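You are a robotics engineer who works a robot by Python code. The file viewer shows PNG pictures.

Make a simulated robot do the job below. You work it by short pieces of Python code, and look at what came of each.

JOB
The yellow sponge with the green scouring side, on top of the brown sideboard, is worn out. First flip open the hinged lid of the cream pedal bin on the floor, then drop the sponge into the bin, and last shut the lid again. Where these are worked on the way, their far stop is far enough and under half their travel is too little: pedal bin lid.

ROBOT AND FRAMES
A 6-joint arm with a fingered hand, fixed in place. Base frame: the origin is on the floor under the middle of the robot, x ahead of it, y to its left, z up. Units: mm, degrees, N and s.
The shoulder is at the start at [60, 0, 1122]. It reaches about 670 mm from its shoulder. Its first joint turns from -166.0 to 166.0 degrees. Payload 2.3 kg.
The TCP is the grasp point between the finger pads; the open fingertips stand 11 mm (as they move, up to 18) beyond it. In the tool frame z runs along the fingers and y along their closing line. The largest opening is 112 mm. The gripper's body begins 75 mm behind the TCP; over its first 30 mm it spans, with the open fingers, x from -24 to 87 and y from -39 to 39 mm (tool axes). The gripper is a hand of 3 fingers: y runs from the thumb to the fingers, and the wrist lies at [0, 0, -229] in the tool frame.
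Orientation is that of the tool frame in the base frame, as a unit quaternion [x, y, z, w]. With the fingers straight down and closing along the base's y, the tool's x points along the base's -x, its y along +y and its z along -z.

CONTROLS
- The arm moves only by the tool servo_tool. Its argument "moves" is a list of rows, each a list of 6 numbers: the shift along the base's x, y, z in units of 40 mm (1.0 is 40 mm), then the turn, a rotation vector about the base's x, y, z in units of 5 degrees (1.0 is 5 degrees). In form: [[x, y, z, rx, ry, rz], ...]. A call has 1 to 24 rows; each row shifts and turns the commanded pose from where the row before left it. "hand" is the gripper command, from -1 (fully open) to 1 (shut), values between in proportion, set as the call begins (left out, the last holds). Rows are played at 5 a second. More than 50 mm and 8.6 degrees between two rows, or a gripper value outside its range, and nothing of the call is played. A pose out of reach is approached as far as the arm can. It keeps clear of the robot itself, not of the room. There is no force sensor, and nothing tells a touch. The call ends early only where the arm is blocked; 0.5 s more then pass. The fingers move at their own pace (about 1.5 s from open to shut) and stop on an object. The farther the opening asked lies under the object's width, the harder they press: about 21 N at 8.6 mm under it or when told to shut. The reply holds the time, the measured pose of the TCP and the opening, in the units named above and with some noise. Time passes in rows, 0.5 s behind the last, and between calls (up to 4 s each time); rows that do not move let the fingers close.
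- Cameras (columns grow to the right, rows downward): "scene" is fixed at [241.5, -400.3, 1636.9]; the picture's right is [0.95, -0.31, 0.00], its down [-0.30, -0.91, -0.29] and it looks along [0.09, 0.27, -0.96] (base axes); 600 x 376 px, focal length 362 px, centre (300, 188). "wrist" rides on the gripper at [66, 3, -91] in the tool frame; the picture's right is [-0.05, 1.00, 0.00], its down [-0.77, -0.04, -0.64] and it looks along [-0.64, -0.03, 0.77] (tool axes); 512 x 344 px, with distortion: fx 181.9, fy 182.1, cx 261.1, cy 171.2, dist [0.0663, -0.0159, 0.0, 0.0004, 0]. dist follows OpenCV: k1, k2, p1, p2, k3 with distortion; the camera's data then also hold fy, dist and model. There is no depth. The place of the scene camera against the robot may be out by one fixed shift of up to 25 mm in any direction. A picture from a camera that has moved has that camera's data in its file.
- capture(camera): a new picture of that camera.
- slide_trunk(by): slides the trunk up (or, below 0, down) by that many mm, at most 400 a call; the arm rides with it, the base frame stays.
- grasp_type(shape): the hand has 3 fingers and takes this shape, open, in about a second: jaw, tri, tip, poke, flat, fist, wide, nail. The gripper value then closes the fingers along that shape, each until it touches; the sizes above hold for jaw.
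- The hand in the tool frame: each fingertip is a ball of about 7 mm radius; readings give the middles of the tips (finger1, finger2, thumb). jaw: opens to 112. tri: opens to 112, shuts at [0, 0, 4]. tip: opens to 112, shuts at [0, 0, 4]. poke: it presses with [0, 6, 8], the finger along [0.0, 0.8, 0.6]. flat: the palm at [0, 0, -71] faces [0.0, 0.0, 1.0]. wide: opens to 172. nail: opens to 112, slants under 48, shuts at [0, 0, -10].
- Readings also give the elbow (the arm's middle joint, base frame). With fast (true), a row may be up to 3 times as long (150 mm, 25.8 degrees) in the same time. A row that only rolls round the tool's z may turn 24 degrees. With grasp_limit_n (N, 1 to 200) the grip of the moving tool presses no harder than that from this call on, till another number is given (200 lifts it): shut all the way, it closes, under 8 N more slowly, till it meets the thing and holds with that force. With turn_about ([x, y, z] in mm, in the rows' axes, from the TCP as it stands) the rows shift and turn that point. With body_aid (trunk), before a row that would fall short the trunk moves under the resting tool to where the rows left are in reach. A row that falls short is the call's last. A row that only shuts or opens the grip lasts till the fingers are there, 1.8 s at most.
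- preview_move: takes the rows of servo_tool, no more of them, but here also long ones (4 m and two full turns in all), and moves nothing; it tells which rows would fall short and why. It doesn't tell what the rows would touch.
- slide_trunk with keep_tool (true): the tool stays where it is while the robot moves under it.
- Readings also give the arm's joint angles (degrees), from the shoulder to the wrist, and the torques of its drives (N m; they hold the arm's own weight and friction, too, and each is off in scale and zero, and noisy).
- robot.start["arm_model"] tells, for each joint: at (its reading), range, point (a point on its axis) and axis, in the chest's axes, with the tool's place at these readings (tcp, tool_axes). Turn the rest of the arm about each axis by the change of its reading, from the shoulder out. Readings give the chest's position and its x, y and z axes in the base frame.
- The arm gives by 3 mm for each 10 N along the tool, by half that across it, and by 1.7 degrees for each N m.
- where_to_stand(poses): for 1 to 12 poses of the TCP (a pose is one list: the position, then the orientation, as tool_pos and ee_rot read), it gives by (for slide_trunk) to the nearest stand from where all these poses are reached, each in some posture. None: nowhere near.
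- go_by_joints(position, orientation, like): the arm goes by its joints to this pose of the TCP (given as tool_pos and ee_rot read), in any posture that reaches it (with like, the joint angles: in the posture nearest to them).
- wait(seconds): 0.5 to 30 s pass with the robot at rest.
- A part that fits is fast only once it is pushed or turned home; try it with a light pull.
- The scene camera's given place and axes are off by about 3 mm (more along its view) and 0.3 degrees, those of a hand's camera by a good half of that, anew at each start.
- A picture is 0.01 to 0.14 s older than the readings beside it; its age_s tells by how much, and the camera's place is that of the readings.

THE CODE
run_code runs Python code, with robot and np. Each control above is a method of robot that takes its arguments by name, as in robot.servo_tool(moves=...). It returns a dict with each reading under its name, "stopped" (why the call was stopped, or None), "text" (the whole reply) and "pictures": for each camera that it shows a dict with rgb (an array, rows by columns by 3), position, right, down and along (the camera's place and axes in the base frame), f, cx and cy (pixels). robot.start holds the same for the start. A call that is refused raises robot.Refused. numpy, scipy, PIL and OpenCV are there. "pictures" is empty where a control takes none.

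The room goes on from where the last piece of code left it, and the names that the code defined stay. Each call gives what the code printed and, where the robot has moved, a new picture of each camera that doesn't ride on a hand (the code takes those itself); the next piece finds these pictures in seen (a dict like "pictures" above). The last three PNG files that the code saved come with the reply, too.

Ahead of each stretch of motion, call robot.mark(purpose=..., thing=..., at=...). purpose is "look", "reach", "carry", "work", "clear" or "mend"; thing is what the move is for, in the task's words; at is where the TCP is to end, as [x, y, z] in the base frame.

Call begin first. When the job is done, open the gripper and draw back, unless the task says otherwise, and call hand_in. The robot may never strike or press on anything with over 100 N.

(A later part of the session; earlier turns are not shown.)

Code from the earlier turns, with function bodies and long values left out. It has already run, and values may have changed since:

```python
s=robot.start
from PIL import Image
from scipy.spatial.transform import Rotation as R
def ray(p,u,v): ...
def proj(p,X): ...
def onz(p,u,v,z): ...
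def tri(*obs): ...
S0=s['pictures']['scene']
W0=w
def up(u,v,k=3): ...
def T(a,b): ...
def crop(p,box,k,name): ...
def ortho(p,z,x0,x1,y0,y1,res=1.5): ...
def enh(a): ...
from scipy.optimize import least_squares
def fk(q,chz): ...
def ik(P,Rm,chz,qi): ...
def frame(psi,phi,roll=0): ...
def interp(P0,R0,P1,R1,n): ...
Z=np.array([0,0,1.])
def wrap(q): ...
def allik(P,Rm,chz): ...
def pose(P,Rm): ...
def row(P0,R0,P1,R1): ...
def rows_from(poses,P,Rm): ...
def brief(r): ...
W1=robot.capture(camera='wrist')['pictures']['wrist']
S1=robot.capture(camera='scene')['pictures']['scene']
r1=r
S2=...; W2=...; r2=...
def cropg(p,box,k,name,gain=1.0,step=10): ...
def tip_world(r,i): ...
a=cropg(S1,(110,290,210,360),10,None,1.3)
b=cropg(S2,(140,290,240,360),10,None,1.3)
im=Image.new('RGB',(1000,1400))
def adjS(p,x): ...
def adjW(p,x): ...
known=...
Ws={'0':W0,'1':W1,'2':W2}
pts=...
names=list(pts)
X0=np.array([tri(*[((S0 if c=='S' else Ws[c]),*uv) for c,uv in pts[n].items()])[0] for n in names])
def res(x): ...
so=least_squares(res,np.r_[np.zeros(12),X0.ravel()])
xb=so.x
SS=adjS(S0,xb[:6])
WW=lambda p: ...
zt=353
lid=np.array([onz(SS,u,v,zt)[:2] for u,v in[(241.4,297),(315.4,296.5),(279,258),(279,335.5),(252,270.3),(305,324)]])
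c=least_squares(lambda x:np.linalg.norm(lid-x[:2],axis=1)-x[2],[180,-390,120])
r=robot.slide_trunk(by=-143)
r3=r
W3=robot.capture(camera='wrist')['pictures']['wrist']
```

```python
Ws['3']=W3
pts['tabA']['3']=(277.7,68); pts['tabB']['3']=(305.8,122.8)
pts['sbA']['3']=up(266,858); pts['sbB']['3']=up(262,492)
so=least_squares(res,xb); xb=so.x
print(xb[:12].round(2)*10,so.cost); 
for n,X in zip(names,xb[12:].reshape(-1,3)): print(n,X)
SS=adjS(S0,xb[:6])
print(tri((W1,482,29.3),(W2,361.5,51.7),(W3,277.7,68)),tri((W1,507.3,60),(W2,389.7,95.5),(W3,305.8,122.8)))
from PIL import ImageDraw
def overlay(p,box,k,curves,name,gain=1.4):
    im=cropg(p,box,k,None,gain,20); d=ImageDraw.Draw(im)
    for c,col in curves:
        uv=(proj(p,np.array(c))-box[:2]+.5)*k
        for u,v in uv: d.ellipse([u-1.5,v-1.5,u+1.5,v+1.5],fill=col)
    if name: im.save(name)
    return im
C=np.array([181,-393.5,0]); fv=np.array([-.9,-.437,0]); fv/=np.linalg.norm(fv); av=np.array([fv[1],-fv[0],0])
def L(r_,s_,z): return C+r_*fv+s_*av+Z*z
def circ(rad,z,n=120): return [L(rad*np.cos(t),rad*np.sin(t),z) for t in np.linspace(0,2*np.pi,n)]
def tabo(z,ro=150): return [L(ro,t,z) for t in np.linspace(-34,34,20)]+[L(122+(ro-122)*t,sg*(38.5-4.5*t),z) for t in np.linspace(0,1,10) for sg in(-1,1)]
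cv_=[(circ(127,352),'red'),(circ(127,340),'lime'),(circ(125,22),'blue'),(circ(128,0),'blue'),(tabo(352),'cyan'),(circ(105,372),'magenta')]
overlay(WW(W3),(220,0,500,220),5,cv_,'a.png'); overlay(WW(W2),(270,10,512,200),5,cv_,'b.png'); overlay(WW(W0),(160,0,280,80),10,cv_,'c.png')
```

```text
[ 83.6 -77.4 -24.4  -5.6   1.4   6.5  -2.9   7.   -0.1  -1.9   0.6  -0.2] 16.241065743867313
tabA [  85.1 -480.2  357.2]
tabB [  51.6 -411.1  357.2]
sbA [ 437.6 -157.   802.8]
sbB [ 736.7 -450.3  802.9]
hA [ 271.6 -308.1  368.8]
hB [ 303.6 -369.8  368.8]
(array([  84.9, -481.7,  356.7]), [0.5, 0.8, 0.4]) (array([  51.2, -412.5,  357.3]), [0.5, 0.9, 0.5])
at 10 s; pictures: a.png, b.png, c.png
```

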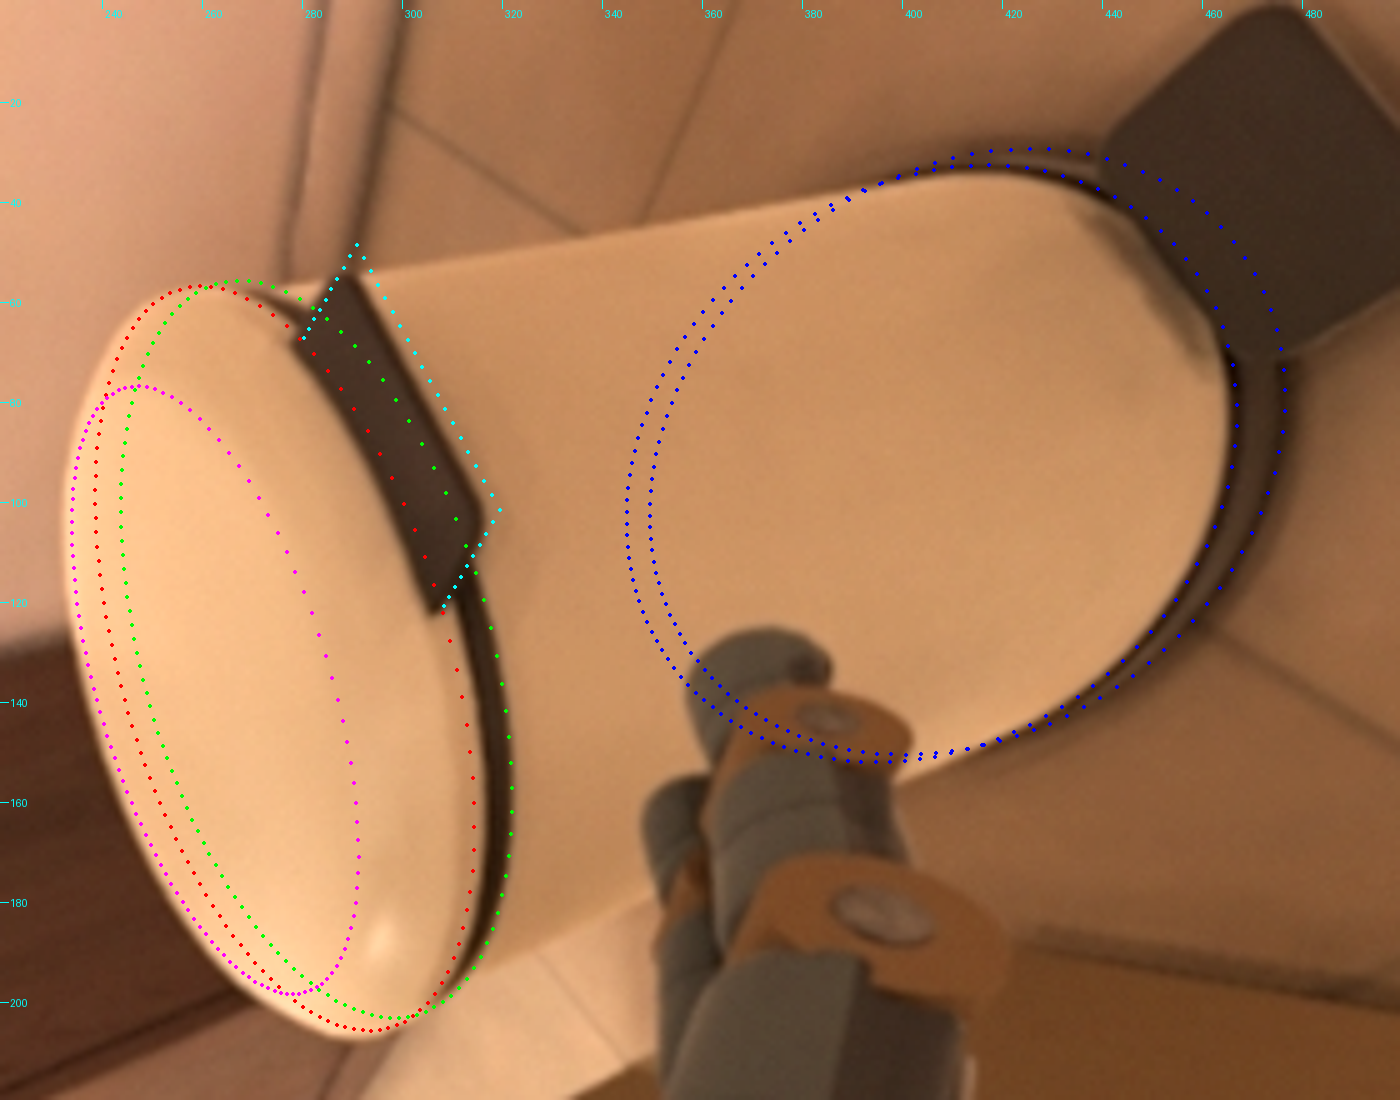

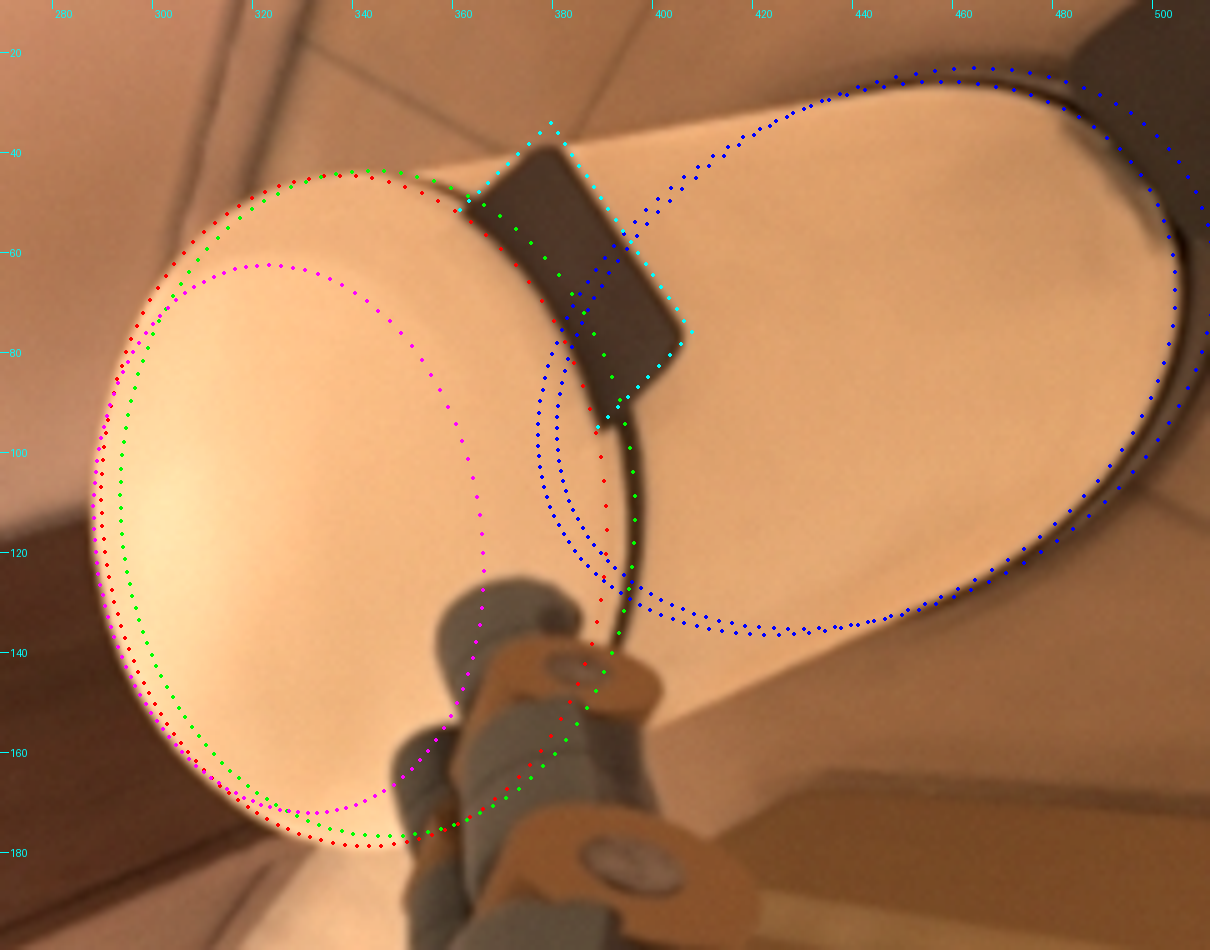

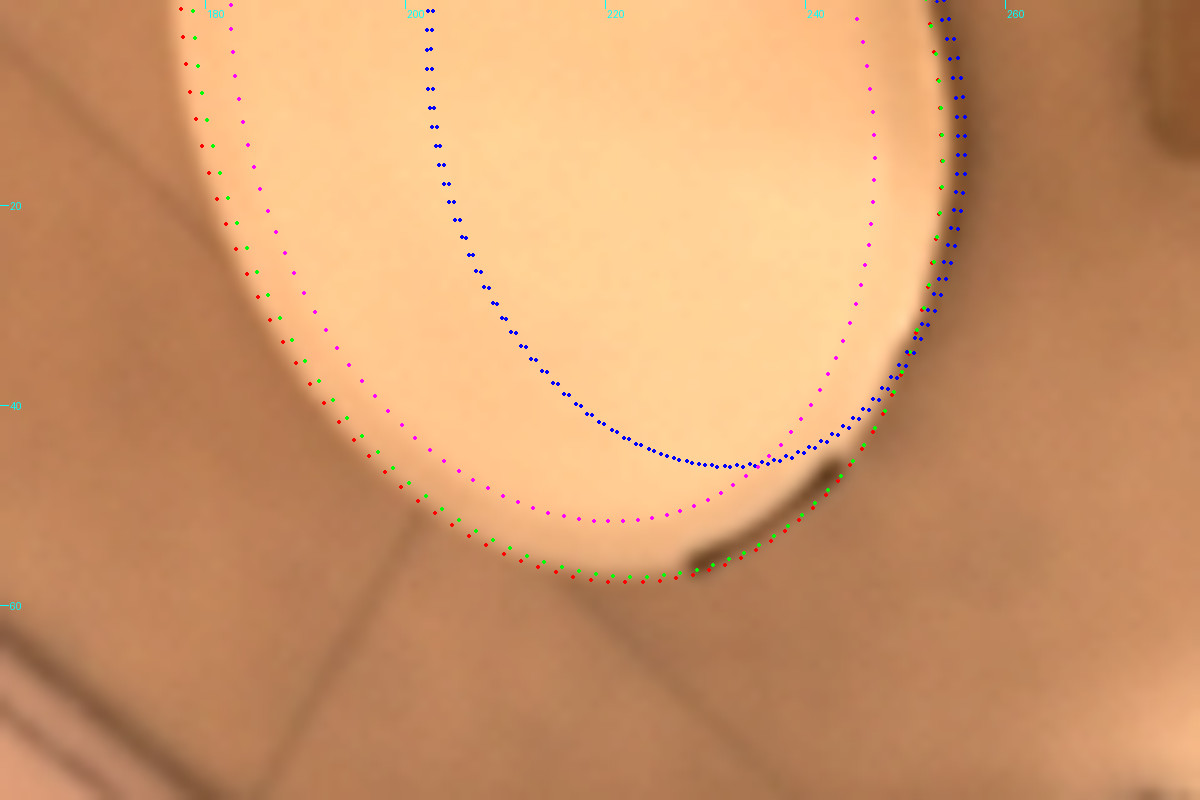

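```python
C=np.array([179.5,-393,0])
def toL(X): X=np.array(X)-C; return np.array([X@fv,X@av,X[2]])
def plane(p,a,b):
    o,d1=ray(p,*a);_,d2=ray(p,*b);n=np.cross(d1,d2);n/=np.linalg.norm(n);return n,n@o
for adj in (WW,lambda p:p):
    pl=[plane(adj(W3),(292,56.5),(315,99)),plane(adj(W2),(382.5,40.5),(405.5,73.5))]
    for s_ in(-25,25):
        X=np.linalg.solve(np.array([pl[0][0],pl[1][0],av]),[pl[0][1],pl[1][1],av@C+s_]); print('edge',toL(X))
print(toL(xb[12:15]),toL(xb[15:18]),toL(onz(SS,297.2,262.2,352)),toL(onz(SS,311.5,277.2,352)))
CH0=np.array(r3['chest position']); CA=np.array(r3['chest axes']).T; CZ=CH0[2]
print(fk(np.array(r3['joint angles']),CZ)[0],r3['tool_pos'])
H=L(-126,0,350)
def lidR(th): return R.from_rotvec(av*np.radians(th)).as_matrix()
def lidP(th,X): return H+lidR(th)@(X-H)
psiT=np.degrees(np.arctan2(-av[1],-av[0])); print(psiT)
def grip_pose(th,inw,d,roll=0,r_=138,s_=15,z=354):
    Rm=frame(psiT+inw,d,roll); X=L(r_,s_,z)-4*Rm[:,2]
    return lidP(th,X),lidR(th)@Rm
def prof(th): return np.interp(th,[0,15,50,80,110],[31,38,62,62,55]),np.interp(th,[0,20,50,80,110],[30,27,25,8,-10])
q=np.array(r3['joint angles'])
for th in range(0,111,5):
    P,Rm=grip_pose(th,*prof(th)); q,e=ik(P,Rm,CZ,q); w_=fk(q,CZ)[2][4]
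    print(th,P,q,round(e,1),w_,np.linalg.norm(w_-[60,0,CZ]).round(),np.linalg.norm(w_[:2]-[438,-157]).round())
```

```text
edge [150.  -25.  356.9]
edge [151.   25.  357.7]
edge [150.9 -25.  356.6]
edge [151.8  25.  357.3]
[123.  -37.2 357.2] [123.   39.5 357.2] [-121.7   37.5  352. ] [-122.7  -33.3  352. ]
[ -21.6 -402.9  450.3] [-22.6, -401.8, 450.0]
-64.10085101037517
0 [  45.9 -437.9  356. ] [118.7  88.3   0.   56.7  54.1  74.6  18.8] 0.0 [-120.1 -329.7  470.2] 416.0 584.0
5 [  47.2 -437.3  379.1] [117.9  80.4   0.   65.5  54.8  71.9  14.7] 0.0 [-115.2 -330.8  499.9] 403.0 580.0
10 [  50.3 -435.9  402. ] [116.9  73.    0.   73.   55.1  69.1  11.7] 0.0 [-107.9 -331.1  529.7] 390.0 573.0
15 [  55.2 -433.6  424.6] [115.6  65.8   0.   79.5  55.2  66.2   9.8] 0.0 [ -98.1 -330.6  559.5] 377.0 563.0
20 [  61.8 -430.5  446.6] [113.9  59.3   0.   83.6  52.7  64.   10.2] 0.0 [ -87.1 -332.9  590.1] 369.0 554.0
25 [  70.1 -426.6  467.9] [111.5  52.7   0.   87.3  49.7  61.2  12.3] 0.0 [ -71.8 -334.4  621.7] 361.0 540.0
30 [  80.1 -421.9  488.3] [108.7  46.4   0.   90.3  45.8  58.4  15.8] 0.0 [ -53.2 -335.   652.6] 354.0 522.0
35 [  91.7 -416.5  507.8] [105.2  40.4   0.   92.5  40.7  55.9  21. ] 0.0 [ -31.2 -334.6  682.3] 348.0 502.0
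40 [ 104.7 -410.3  526. ] [101.2  35.    0.   93.9  34.1  53.9  27.8] 0.0 [  -6.1 -333.2  710.5] 345.0 478.0
45 [ 119.2 -403.5  542.9] [96.5 30.3  0.  94.2 25.9 52.9 36.2] 0.0 [  22.1 -330.8  736.8] 344.0 451.0
50 [ 135.  -396.1  558.3] [91.2 26.6  0.  93.5 16.2 53.4 45.5] 0.0 [  53.1 -327.6  760.6] 346.0 421.0
55 [ 151.7 -387.9  572.1] [87.2 22.3  0.  96.4 13.8 51.  50.3] 0.0 [  75.2 -314.5  774.8] 339.0 395.0
60 [ 169.4 -379.2  584.2] [82.7 18.6  0.  98.6 10.3 49.  56.1] 0.0 [  98.4 -301.1  787. ] 333.0 369.0
65 [ 188.  -370.2  594.5] [ 77.7  15.6   0.  100.1   5.7  47.4  62.9] 0.0 [ 122.3 -287.7  797.4] 329.0 342.0
70 [ 207.4 -360.8  603. ] [ 72.3  13.4   0.  100.8  -0.   46.4  70.4] 0.0 [ 147.1 -274.1  805.9] 327.0 314.0
75 [ 227.3 -351.   609.6] [ 66.6  12.1   0.  100.9  -6.5  46.3  78.5] 0.0 [ 172.4 -260.5  812.3] 327.0 285.0
80 [ 247.7 -341.1  614.2] [ 60.7  11.7   0.  100.3 -13.5  47.   86.4] 0.0 [ 198.2 -247.   816.7] 329.0 256.0
85 [ 268.4 -331.   616.8] [ 54.7  11.3   0.  100.8 -20.2  46.1  95. ] 0.0 [ 222.1 -230.1  816.8] 327.0 228.0
90 [ 289.1 -320.8  617.5] [ 48.8  11.8   0.  100.6 -27.2  46.1 103.1] 0.0 [ 245.9 -213.6  814.7] 328.0 200.0
95 [ 309.9 -310.7  616. ] [ 43.2  13.2   0.   99.8 -34.   46.9 110.3] 0.0 [ 269.4 -197.6  810.6] 330.0 173.0
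100 [ 330.4 -300.7  612.7] [ 38.   15.5   0.   98.3 -40.3  48.3 116.3] 0.0 [ 292.5 -182.2  804.6] 334.0 148.0
105 [ 350.6 -290.8  607.3] [ 33.2  18.4   0.   96.3 -45.7  50.1 120.8] 0.0 [ 315.1 -167.6  796.6] 339.0 123.0
110 [ 370.3 -281.2  600. ] [ 28.9  22.    0.   93.6 -50.2  52.2 123.9] 0.0 [ 337.1 -153.7  786.9] 345.0 101.0
at 10 s; pictures: none, as the robot has not moved
```

```python
from scipy.interpolate import PchipInterpolator as PC
pI=PC([0,10,30,50,80,110],[29,36,58,70,66,52]); pD=PC([0,10,30,50,80,110],[23,19,15,12,4,-8])
def grip_pose(th,w=20,rf=137.5,sf=21,zf=None,inw=None,d=None):
    inw=float(pI(th)) if inw is None else inw; d=float(pD(th)) if d is None else d
    Rm=frame(psiT+inw,d)
    if zf is None: zf=354-7/np.cos(np.radians(d))-max(0,15*np.tan(np.radians(d)))
    X=L(rf,sf,zf)-Rm@np.array([-10.4,w/2+7,4])
    return lidP(th,X),lidR(th)@Rm
q=np.array(r3['joint angles'])
for th in range(0,111,5):
    P,Rm=grip_pose(th); q,e=ik(P,Rm,CZ,q); w_=fk(q,CZ)[2][4]
    print(th,P,q,round(e,1),w_,np.linalg.norm(w_-[60,0,CZ]).round(),np.linalg.norm(w_[:2]-[438,-157]).round(), toL(lidP(-th,P+Rm@[0,-17,4])))
def cur(r): return np.array(r['tool_pos'],float),R.from_quat(r['ee_rot']).as_matrix()
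Pg,Rg=grip_pose(0); Pg=Pg+[0,0,-1]
hd=Rg[:,2]*[1,1,0]; hd/=np.linalg.norm(hd)
Pw=Pg-40*hd+[0,0,4]
print(Pg,Pw)
print(robot.preview_move(moves=rows_from([(Pw,Rg),(Pg,Rg)]+[grip_pose(t) for t in range(5,111,5)],*cur(r3)))['text'])
```

```text
0 [  43.1 -444.4  357.2] [120.4  95.1   0.   48.7  56.2  81.5  15.8] 0.0 [-129.2 -323.3  446.5] 426.0 591.0 [140.2   4.3 371.3]
5 [  44.6 -443.4  381.7] [120.2  88.5   0.   55.6  54.9  82.   10.6] 0.0 [-130.1 -327.   472.3] 418.0 593.0 [139.9   5.3 372.6]
10 [  48.4 -441.7  405.7] [119.6  82.2   0.   60.4  52.1  82.4   7.8] 0.0 [-129.1 -333.3  501. ] 411.0 594.0 [139.4   5.9 373.6]
15 [  54.3 -439.2  428.9] [118.4  76.6   0.   62.6  47.3  83.    7.5] 0.0 [-125.6 -343.9  533.2] 408.0 594.0 [138.5   6.4 374.2]
20 [  62.2 -435.9  451.3] [116.5  71.6   0.   62.3  40.5  84.6   9.2] 0.0 [-118.4 -357.9  568. ] 408.0 592.0 [137.4   6.7 374.7]
25 [  71.9 -431.7  472.7] [114.1  66.8   0.   61.8  33.7  86.2  11.5] 0.0 [-105.6 -371.2  603.6] 409.0 584.0 [136.3   7.1 375.2]
30 [  83.  -426.6  493.1] [111.3  61.4   0.   63.   28.4  86.5  13.9] 0.0 [ -87.5 -379.3  637.9] 407.0 571.0 [135.5   7.5 375.6]
35 [  95.6 -420.8  512.3] [108.1  55.8   0.   65.1  23.9  86.   16.9] 0.0 [ -65.2 -383.4  670.6] 404.0 552.0 [135.    7.9 375.9]
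40 [ 109.6 -414.2  530.2] [104.4  50.6   0.   66.5  19.   85.6  20.7] 0.0 [ -39.1 -385.6  701.6] 402.0 529.0 [134.5   8.3 376.2]
45 [ 124.7 -407.   546.7] [100.4  45.4   0.   68.7  14.9  84.3  25.1] 0.0 [ -10.5 -383.2  729.7] 398.0 502.0 [134.2   8.6 376.6]
50 [ 140.9 -399.1  562. ] [96.3 39.5  0.  73.1 12.8 80.7 30. ] 0.0 [  18.6 -373.4  753.5] 390.0 472.0 [134.4   8.8 376.9]
55 [ 158.1 -390.6  575.9] [91.9 33.3  0.  78.5 11.6 75.5 35.5] 0.0 [  47.5 -358.3  773.4] 379.0 439.0 [135.    9.  377.3]
60 [ 176.3 -381.6  588.1] [87.1 27.9  0.  83.   9.8 70.6 41.9] 0.0 [  77.  -341.8  790.2] 370.0 406.0 [135.7   9.2 377.8]
65 [ 195.4 -372.1  598.6] [81.7 23.3  0.  86.6  7.  66.  49.2] 0.0 [ 106.9 -324.1  803.9] 362.0 371.0 [136.6   9.5 378.3]
70 [ 215.3 -362.2  607.2] [75.8 19.7  0.  89.4  3.  62.  57.4] 0.0 [ 137.1 -305.5  814.5] 356.0 336.0 [137.5   9.8 378.8]
75 [ 235.8 -352.   613.8] [69.3 17.   0.  91.3 -2.3 58.6 66.6] 0.0 [ 167.4 -286.4  822. ] 351.0 300.0 [138.5  10.1 379.3]
80 [ 256.8 -341.4  618.5] [62.6 15.4  0.  92.3 -9.  56.4 76.4] 0.0 [ 197.7 -267.   826.5] 349.0 264.0 [139.6  10.5 379.9]
85 [ 278.  -330.7  621.1] [ 55.7  14.8   0.   92.9 -16.5  54.8  86.5] 0.0 [ 227.4 -246.7  827.7] 347.0 229.0 [140.7  11.  380.4]
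90 [ 299.5 -319.7  621.7] [ 48.9  15.    0.   93.3 -24.5  53.6  96.7] 0.0 [ 255.6 -225.1  825.2] 346.0 195.0 [142.   11.6 380.9]
95 [ 320.5 -308.9  620.2] [ 42.3  15.9   0.   93.7 -32.8  52.9 106.5] 0.0 [ 281.9 -202.9  819.2] 345.0 163.0 [143.4  12.4 381. ]
100 [ 341.2 -298.   616.8] [ 36.1  17.5   0.   93.9 -41.2  52.7 115.6] 0.0 [ 306.1 -180.5  809.8] 345.0 134.0 [144.8  13.3 380.9]
105 [ 361.5 -287.2  611.3] [ 30.5  19.9   0.   93.8 -49.3  52.9 123.7] 0.0 [ 328.3 -158.5  797.4] 345.0 110.0 [146.2  14.4 380.8]
110 [ 381.3 -276.5  603.8] [ 25.4  22.9   0.   93.3 -57.   53.6 130.6] 0.0 [ 348.4 -137.5  782.4] 346.0 92.0 [147.6  15.7 380.6]
[  43.1 -444.4  356.2] [  10.4 -421.4  360.2]
every row is in reach
fingertips at the last pose, as now bent (base frame): [[335.0, -317.0, 619.0], [324.0, -305.0, 607.0], [434.0, -248.0, 584.0]]
at 10 s; pictures: scene
```

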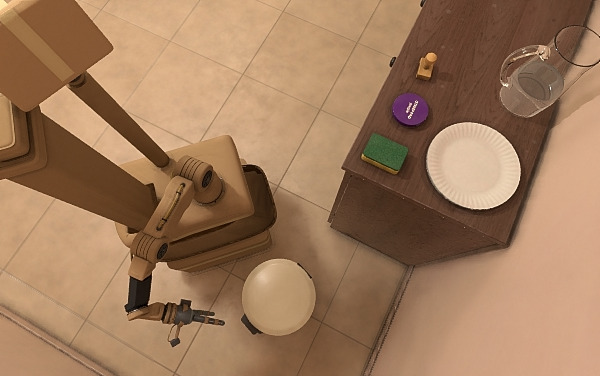

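```python
def hv(w): return float(1-2*w/112)
def go(poses,hand=None,start=None,**kw):
    global last,cmd
    st=start if start is not None else cmd
    rows=rows_from(poses,*st)
    if hand is not None: kw['hand']=hand
    r=robot.servo_tool(moves=rows,**kw); last=r; cmd=poses[-1]
    P,Rm=cur(r); brief(r); print('err',P-cmd[0],np.degrees(R.from_matrix(Rm@cmd[1].T).as_rotvec()))
    return r
def ease(P0,R0,P1,R1,n):
    rv=R.from_matrix(R1@R0.T).as_rotvec(); out=[]
    for k in range(1,n+1):
        t=k/n; t=0.5*t+0.5*(3*t*t-2*t**3)
        out.append((P0+(P1-P0)*t,R.from_rotvec(rv*t).as_matrix()@R0))
    return out
robot.mark(purpose='reach',thing='pedal bin lid',at=Pg.tolist())
cmd=cur(r3)
r4=go(ease(*cmd,Pw,Rg,6),hand=hv(30))
W4=robot.capture(camera='wrist')['pictures']['wrist']
crop(W4,(0,0,512,344),3,'a.png')
def tabo(z=358): return [L(150.5,t,z) for t in np.linspace(-32,32,20)]+[L(123+27.5*t,sg*(38.4-4.5*t)+1,z) for t in np.linspace(0,1,10) for sg in(-1,1)]
overlay(WW(W4),(190,50,350,230),6,[(tabo(),'cyan'),([tip_world(r4,i) for i in range(3)],'red')],'b.png',1.6)
```

```text
{'stopped': None, 't': 12.7, 'tool_pos': [9.1, -421.3, 357.8], 'ee_rot': [-0.385, 0.741, -0.488, 0.253], 'width': 30.2, 'fingertips': [[9.5, 20.9, 4.0], [-9.7, 21.7, 3.9], [0.5, -22.6, 3.4]], 'joint angles': [126.5, 94.4, 0.0, 49.7, 50.0, 85.6, 13.1], 'joint torques': [0.33, -7.33, -0.33, -1.78, 0.41, 0.5, -0.01], 'chest position': [-1.0, 0.0, 649.6]}
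err [-1.3  0.1 -2.4] [ 0.1  0.3 -0. ]
at 13 s; pictures: scene, a.png, b.png
```

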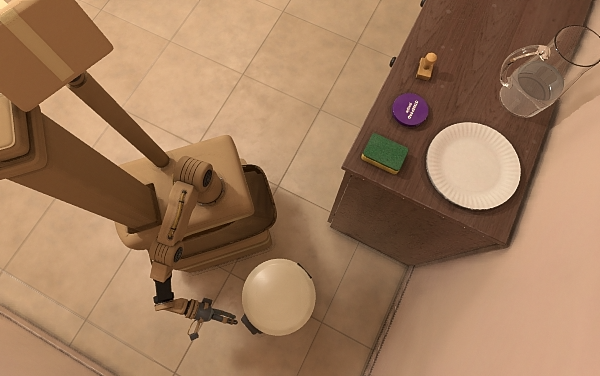

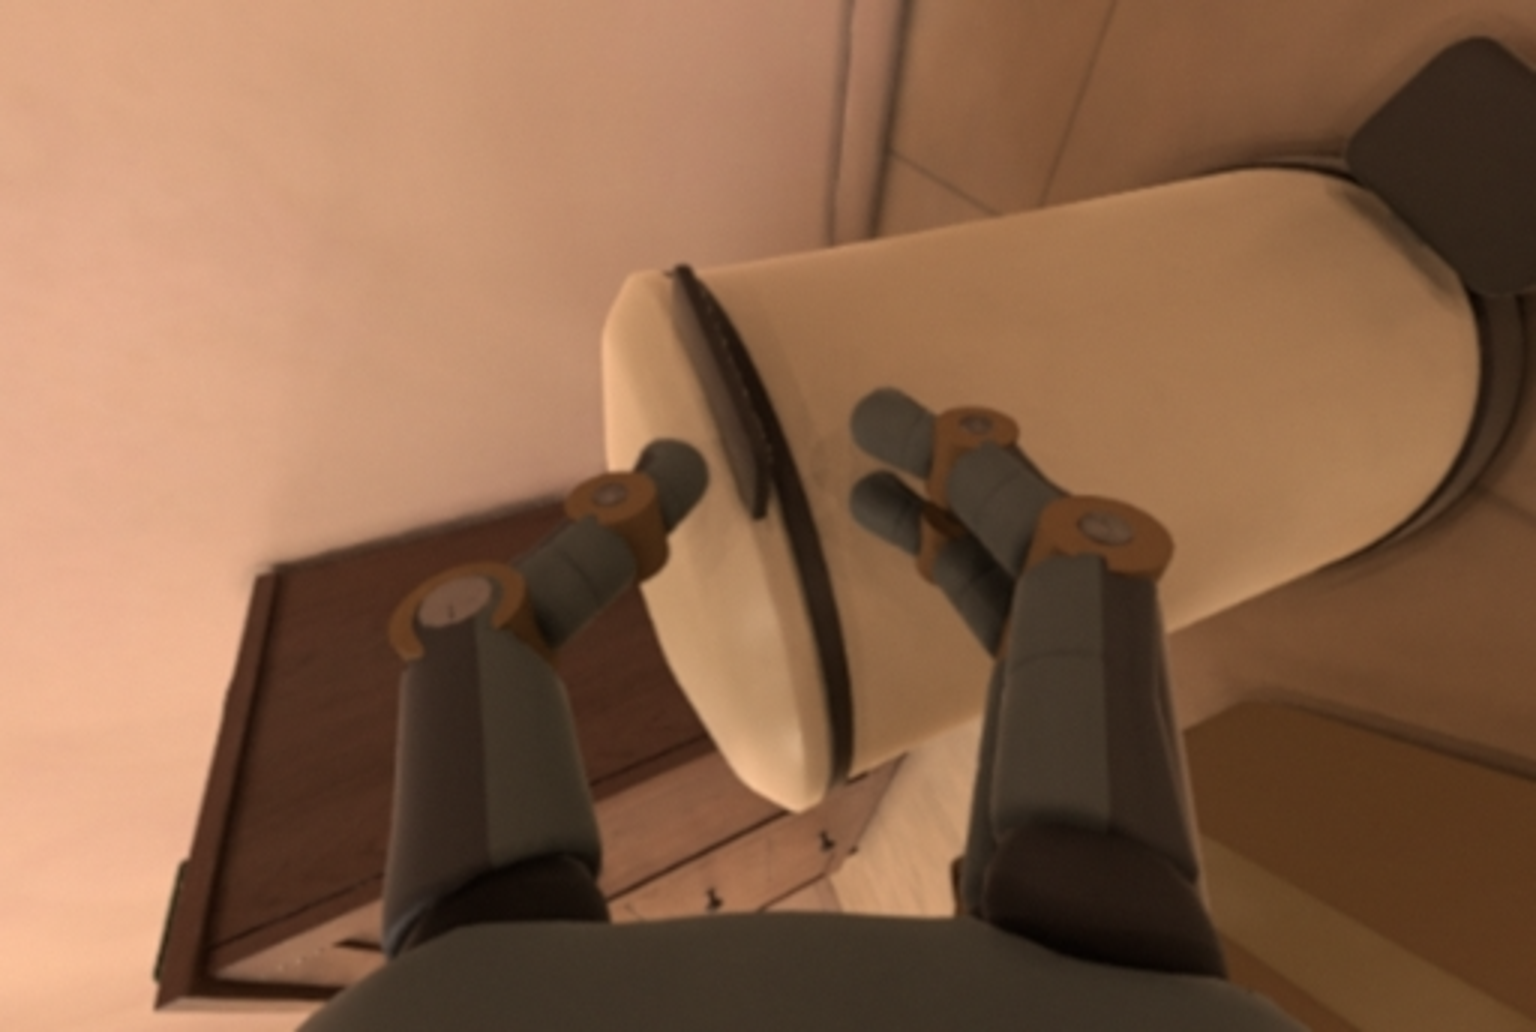

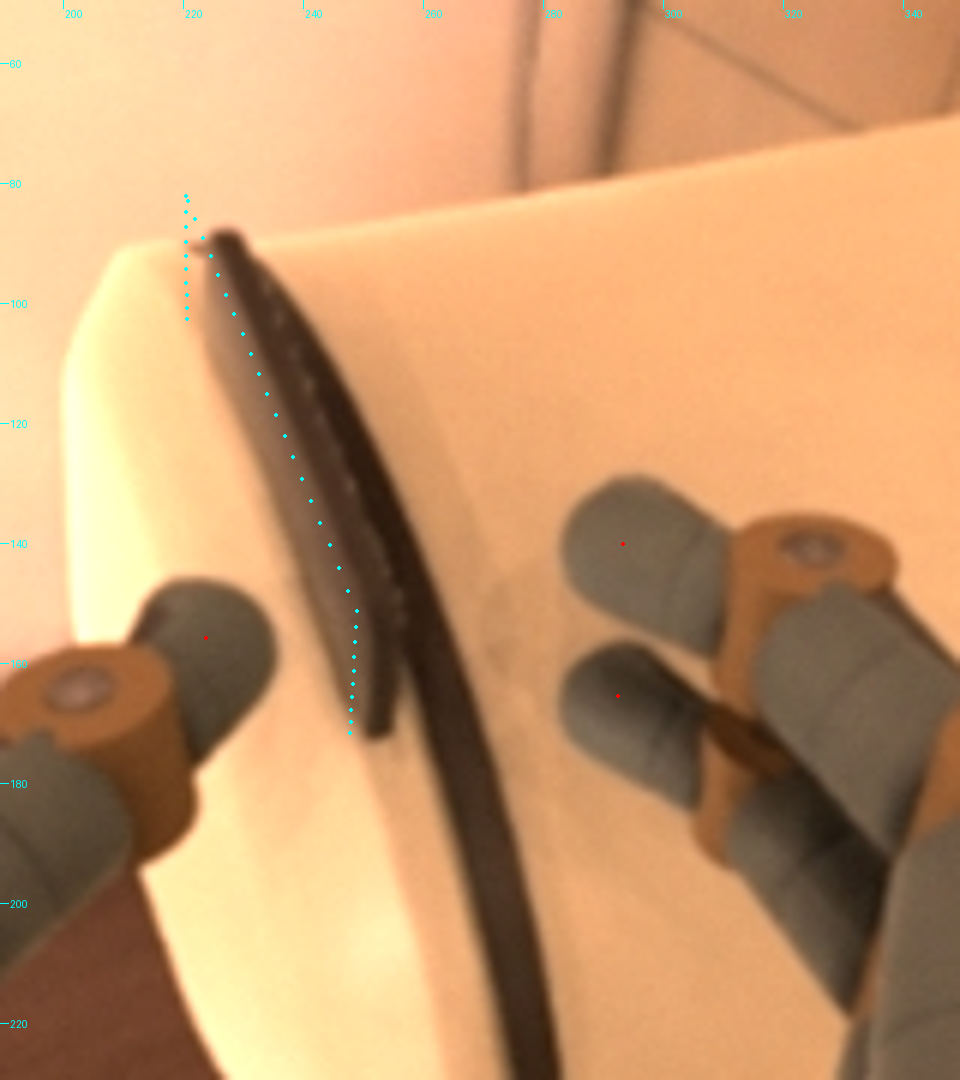

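```python
cmd=cur(r4)
gp=lambda th,w=16,zf=346,**k: grip_pose(th,w=w,zf=zf,**k)
Pin,Rin=gp(0,zf=341.5)
robot.mark(purpose='reach',thing='pedal bin lid',at=Pin.tolist())
r=go(ease(*cmd,Pin,Rin,4),hand=hv(16)); r5=r
W5=robot.capture(camera='wrist')['pictures']['wrist']
print([toL(tip_world(r5,i)) for i in range(3)])
a=overlay(WW(W5),(190,70,350,230),6,[(tabo(357),'cyan'),([tip_world(r5,i) for i in range(3)],'red')],'a.png',1.6)
if r['stopped'] is None and np.linalg.norm(cur(r)[0]-Pin)<3:
    robot.mark(purpose='work',thing='pedal bin lid',at=gp(35)[0].tolist())
    r=go([gp(t) for t in (0.5,2.5,5.5,9,12.5,16,19.5,23,26.5,30,33,35)]); r6=r
    W6=robot.capture(camera='wrist')['pictures']['wrist']
    crop(W6,(0,0,512,344),3,'b.png')
    overlay(WW(W6),(190,70,350,230),6,[([lidP(35,x) for x in tabo(357)],'cyan'),([tip_world(r6,i) for i in range(3)],'red')],'c.png',1.6)
```

```text
{'stopped': None, 't': 14.0, 'tool_pos': [44.3, -443.5, 357.1], 'ee_rot': [-0.384, 0.739, -0.491, 0.258], 'width': 16.4, 'fingertips': [[10.4, 12.0, 3.1], [-9.7, 12.9, 2.3], [0.0, -11.9, 1.6]], 'joint angles': [120.3, 95.5, 0.0, 47.7, 55.8, 82.0, 16.4], 'joint torques': [0.43, -7.86, -0.36, -1.75, 0.55, 0.58, -0.04], 'chest position': [-0.9, -0.1, 649.6]}
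err [1.9 0.4 0.2] [ 0.  -0.4  0.2]
[array([153.6,  10.1, 344.8]), array([136.6,  20.9, 344.4]), array([140.8,   8.3, 367.5])]
{'stopped': None, 't': 16.8, 'tool_pos': [96.1, -421.5, 514.1], 'ee_rot': [0.697, -0.6, 0.349, -0.181], 'width': 16.2, 'fingertips': [[10.4, 15.5, 4.2], [-10.5, 13.8, 4.9], [-0.7, -14.9, 3.9]], 'joint angles': [107.9, 55.8, 0.0, 64.8, 24.1, 86.0, 17.2], 'joint torques': [0.2, -7.1, -0.36, -2.55, 0.56, 0.57, -0.03], 'chest position': [-0.8, -0.2, 649.6]}
err [ 0.4 -1.   0.6] [-0.  -0.1 -0.2]
at 17 s; pictures: scene, a.png, b.png, c.png
```

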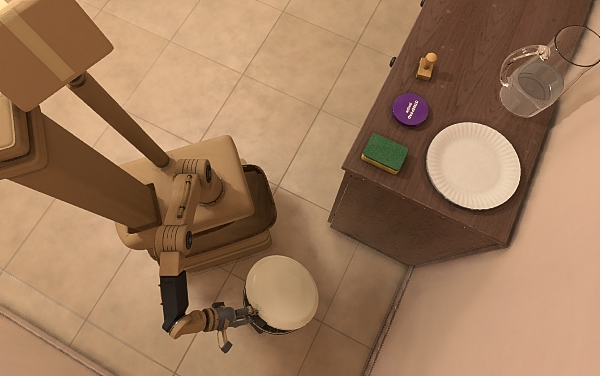

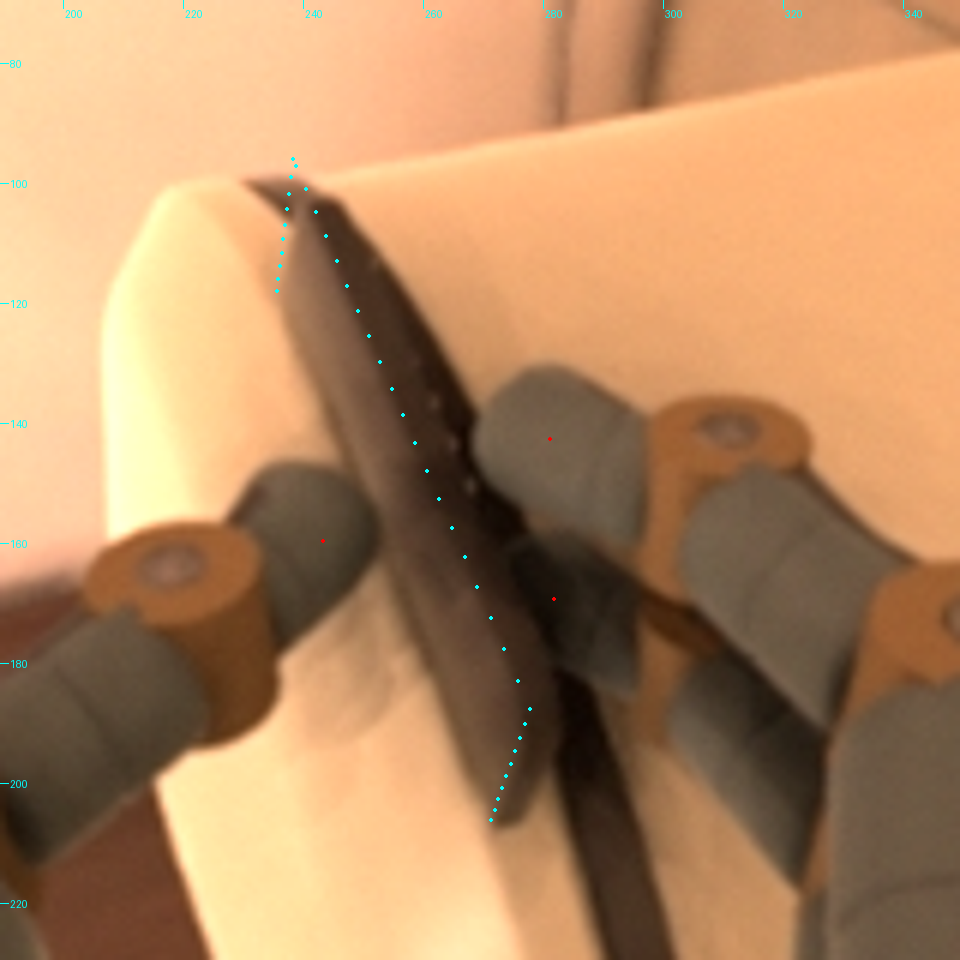

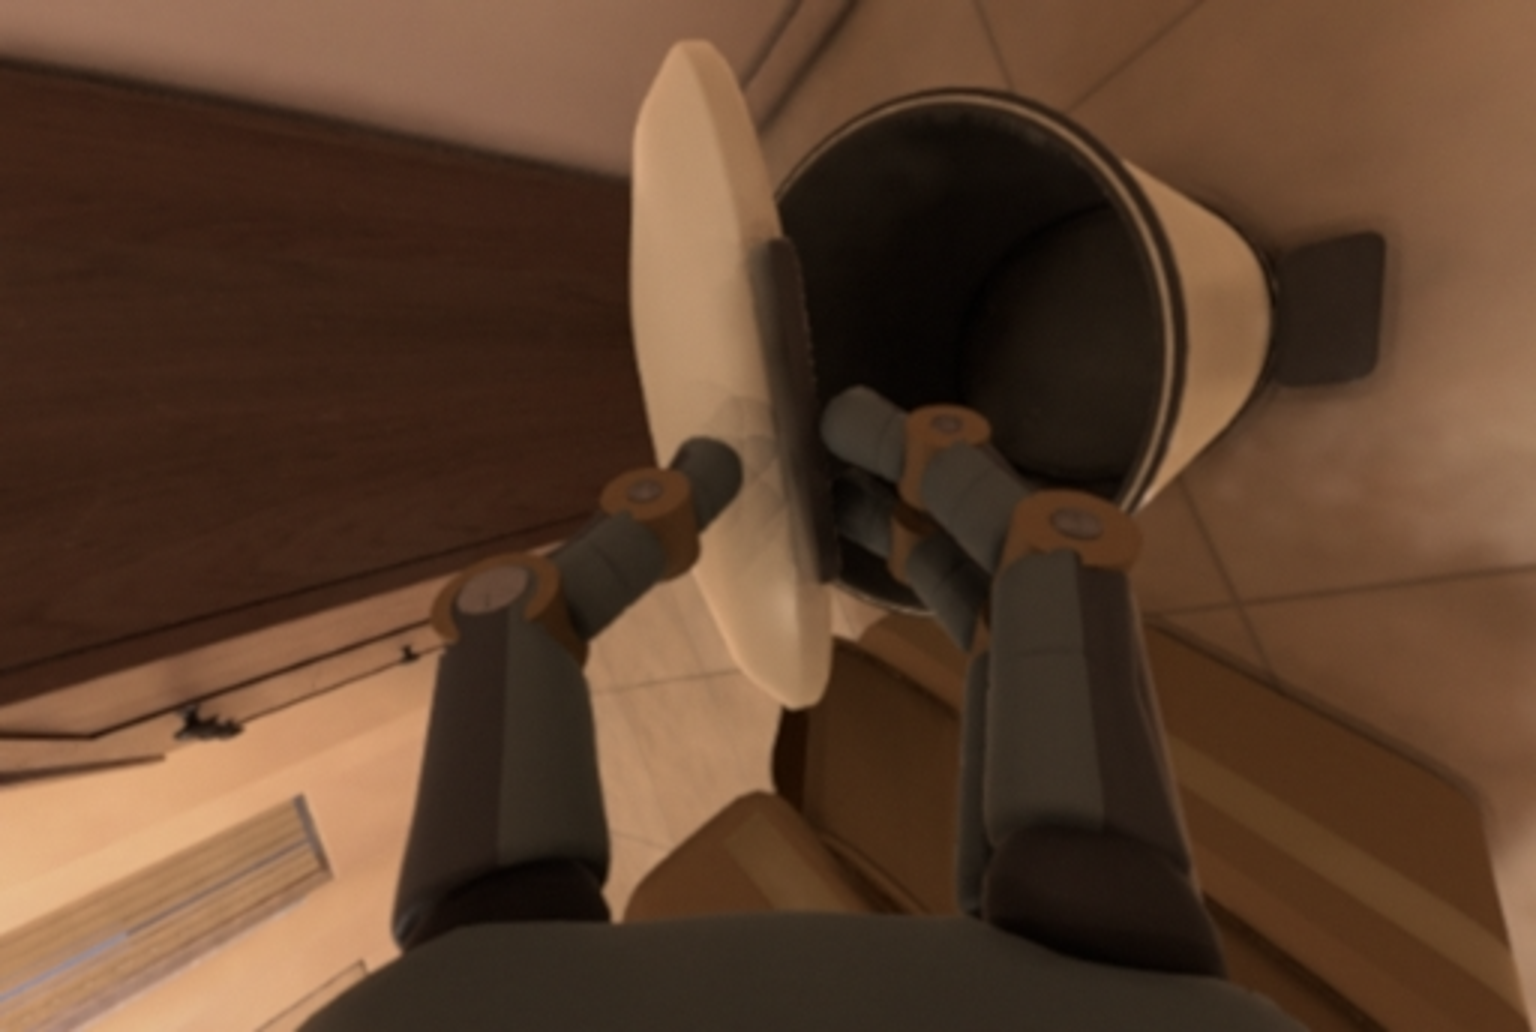

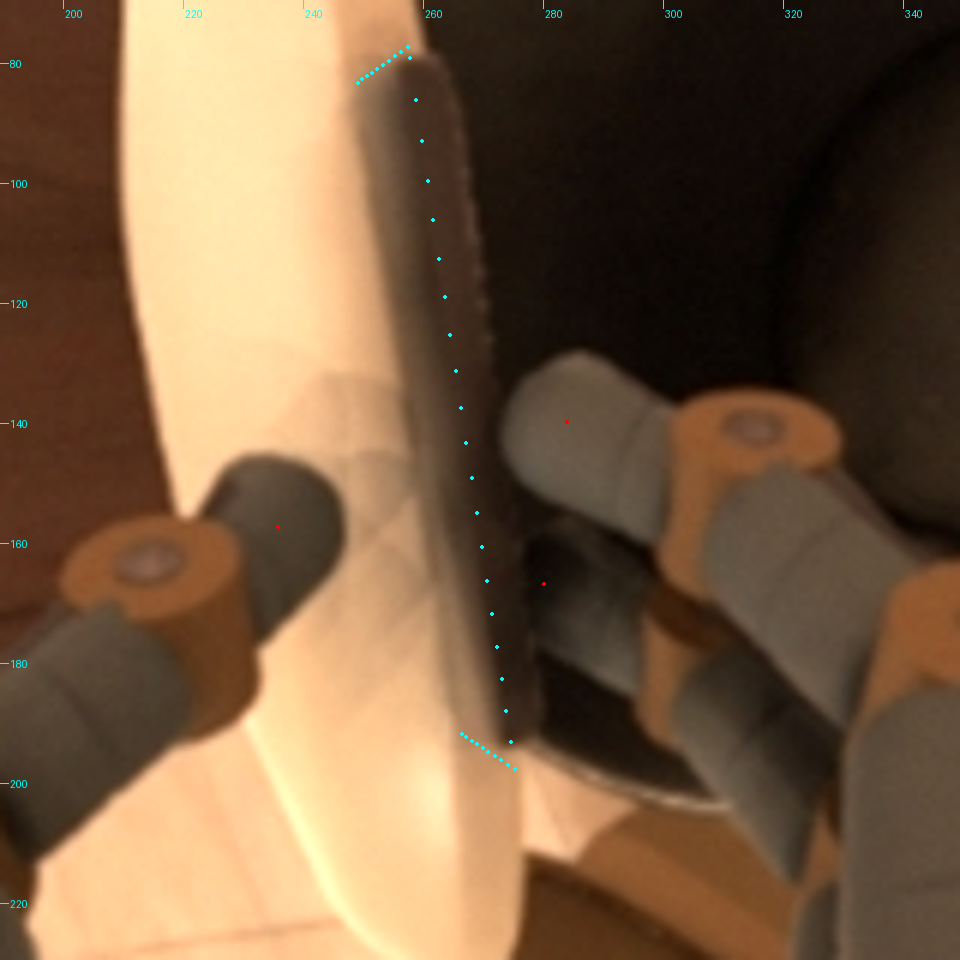

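```python
robot.mark(purpose='work',thing='pedal bin lid',at=gp(78)[0].tolist())
r=go([gp(t) for t in (37,40.5,44.5,48.5,52.5,56.5,60.5,64.5,68.5,72.5,76,78)]); r7=r
W7=robot.capture(camera='wrist')['pictures']['wrist']
def rims(): return [(circ(126,346),'lime'),(circ(128,0),'blue')]
overlay(WW(W7),(0,0,512,344),3,rims()+[([lidP(78,x) for x in circ(127,352)],'red')],'b.png',1.2)
overlay(WW(W7),(190,70,350,230),6,[([lidP(78,x) for x in tabo(357)],'cyan'),([tip_world(r7,i) for i in range(3)],'red')],'c.png',1.6)
```

```text
{'stopped': None, 't': 19.7, 'tool_pos': [246.2, -346.7, 618.6], 'ee_rot': [0.813, -0.541, 0.21, 0.052], 'width': 16.7, 'fingertips': [[10.4, 15.5, 4.2], [-10.6, 13.7, 4.0], [-0.7, -14.9, 3.9]], 'joint angles': [65.9, 15.8, 0.0, 91.9, -5.2, 57.0, 71.3], 'joint torques': [0.54, -4.67, -0.25, -2.98, 0.18, -0.04, -0.01], 'chest position': [-1.6, 1.1, 648.8]}
err [-0.5 -0.3  2. ] [-0.2 -0.6  0.4]
at 20 s; pictures: scene, b.png, c.png
```

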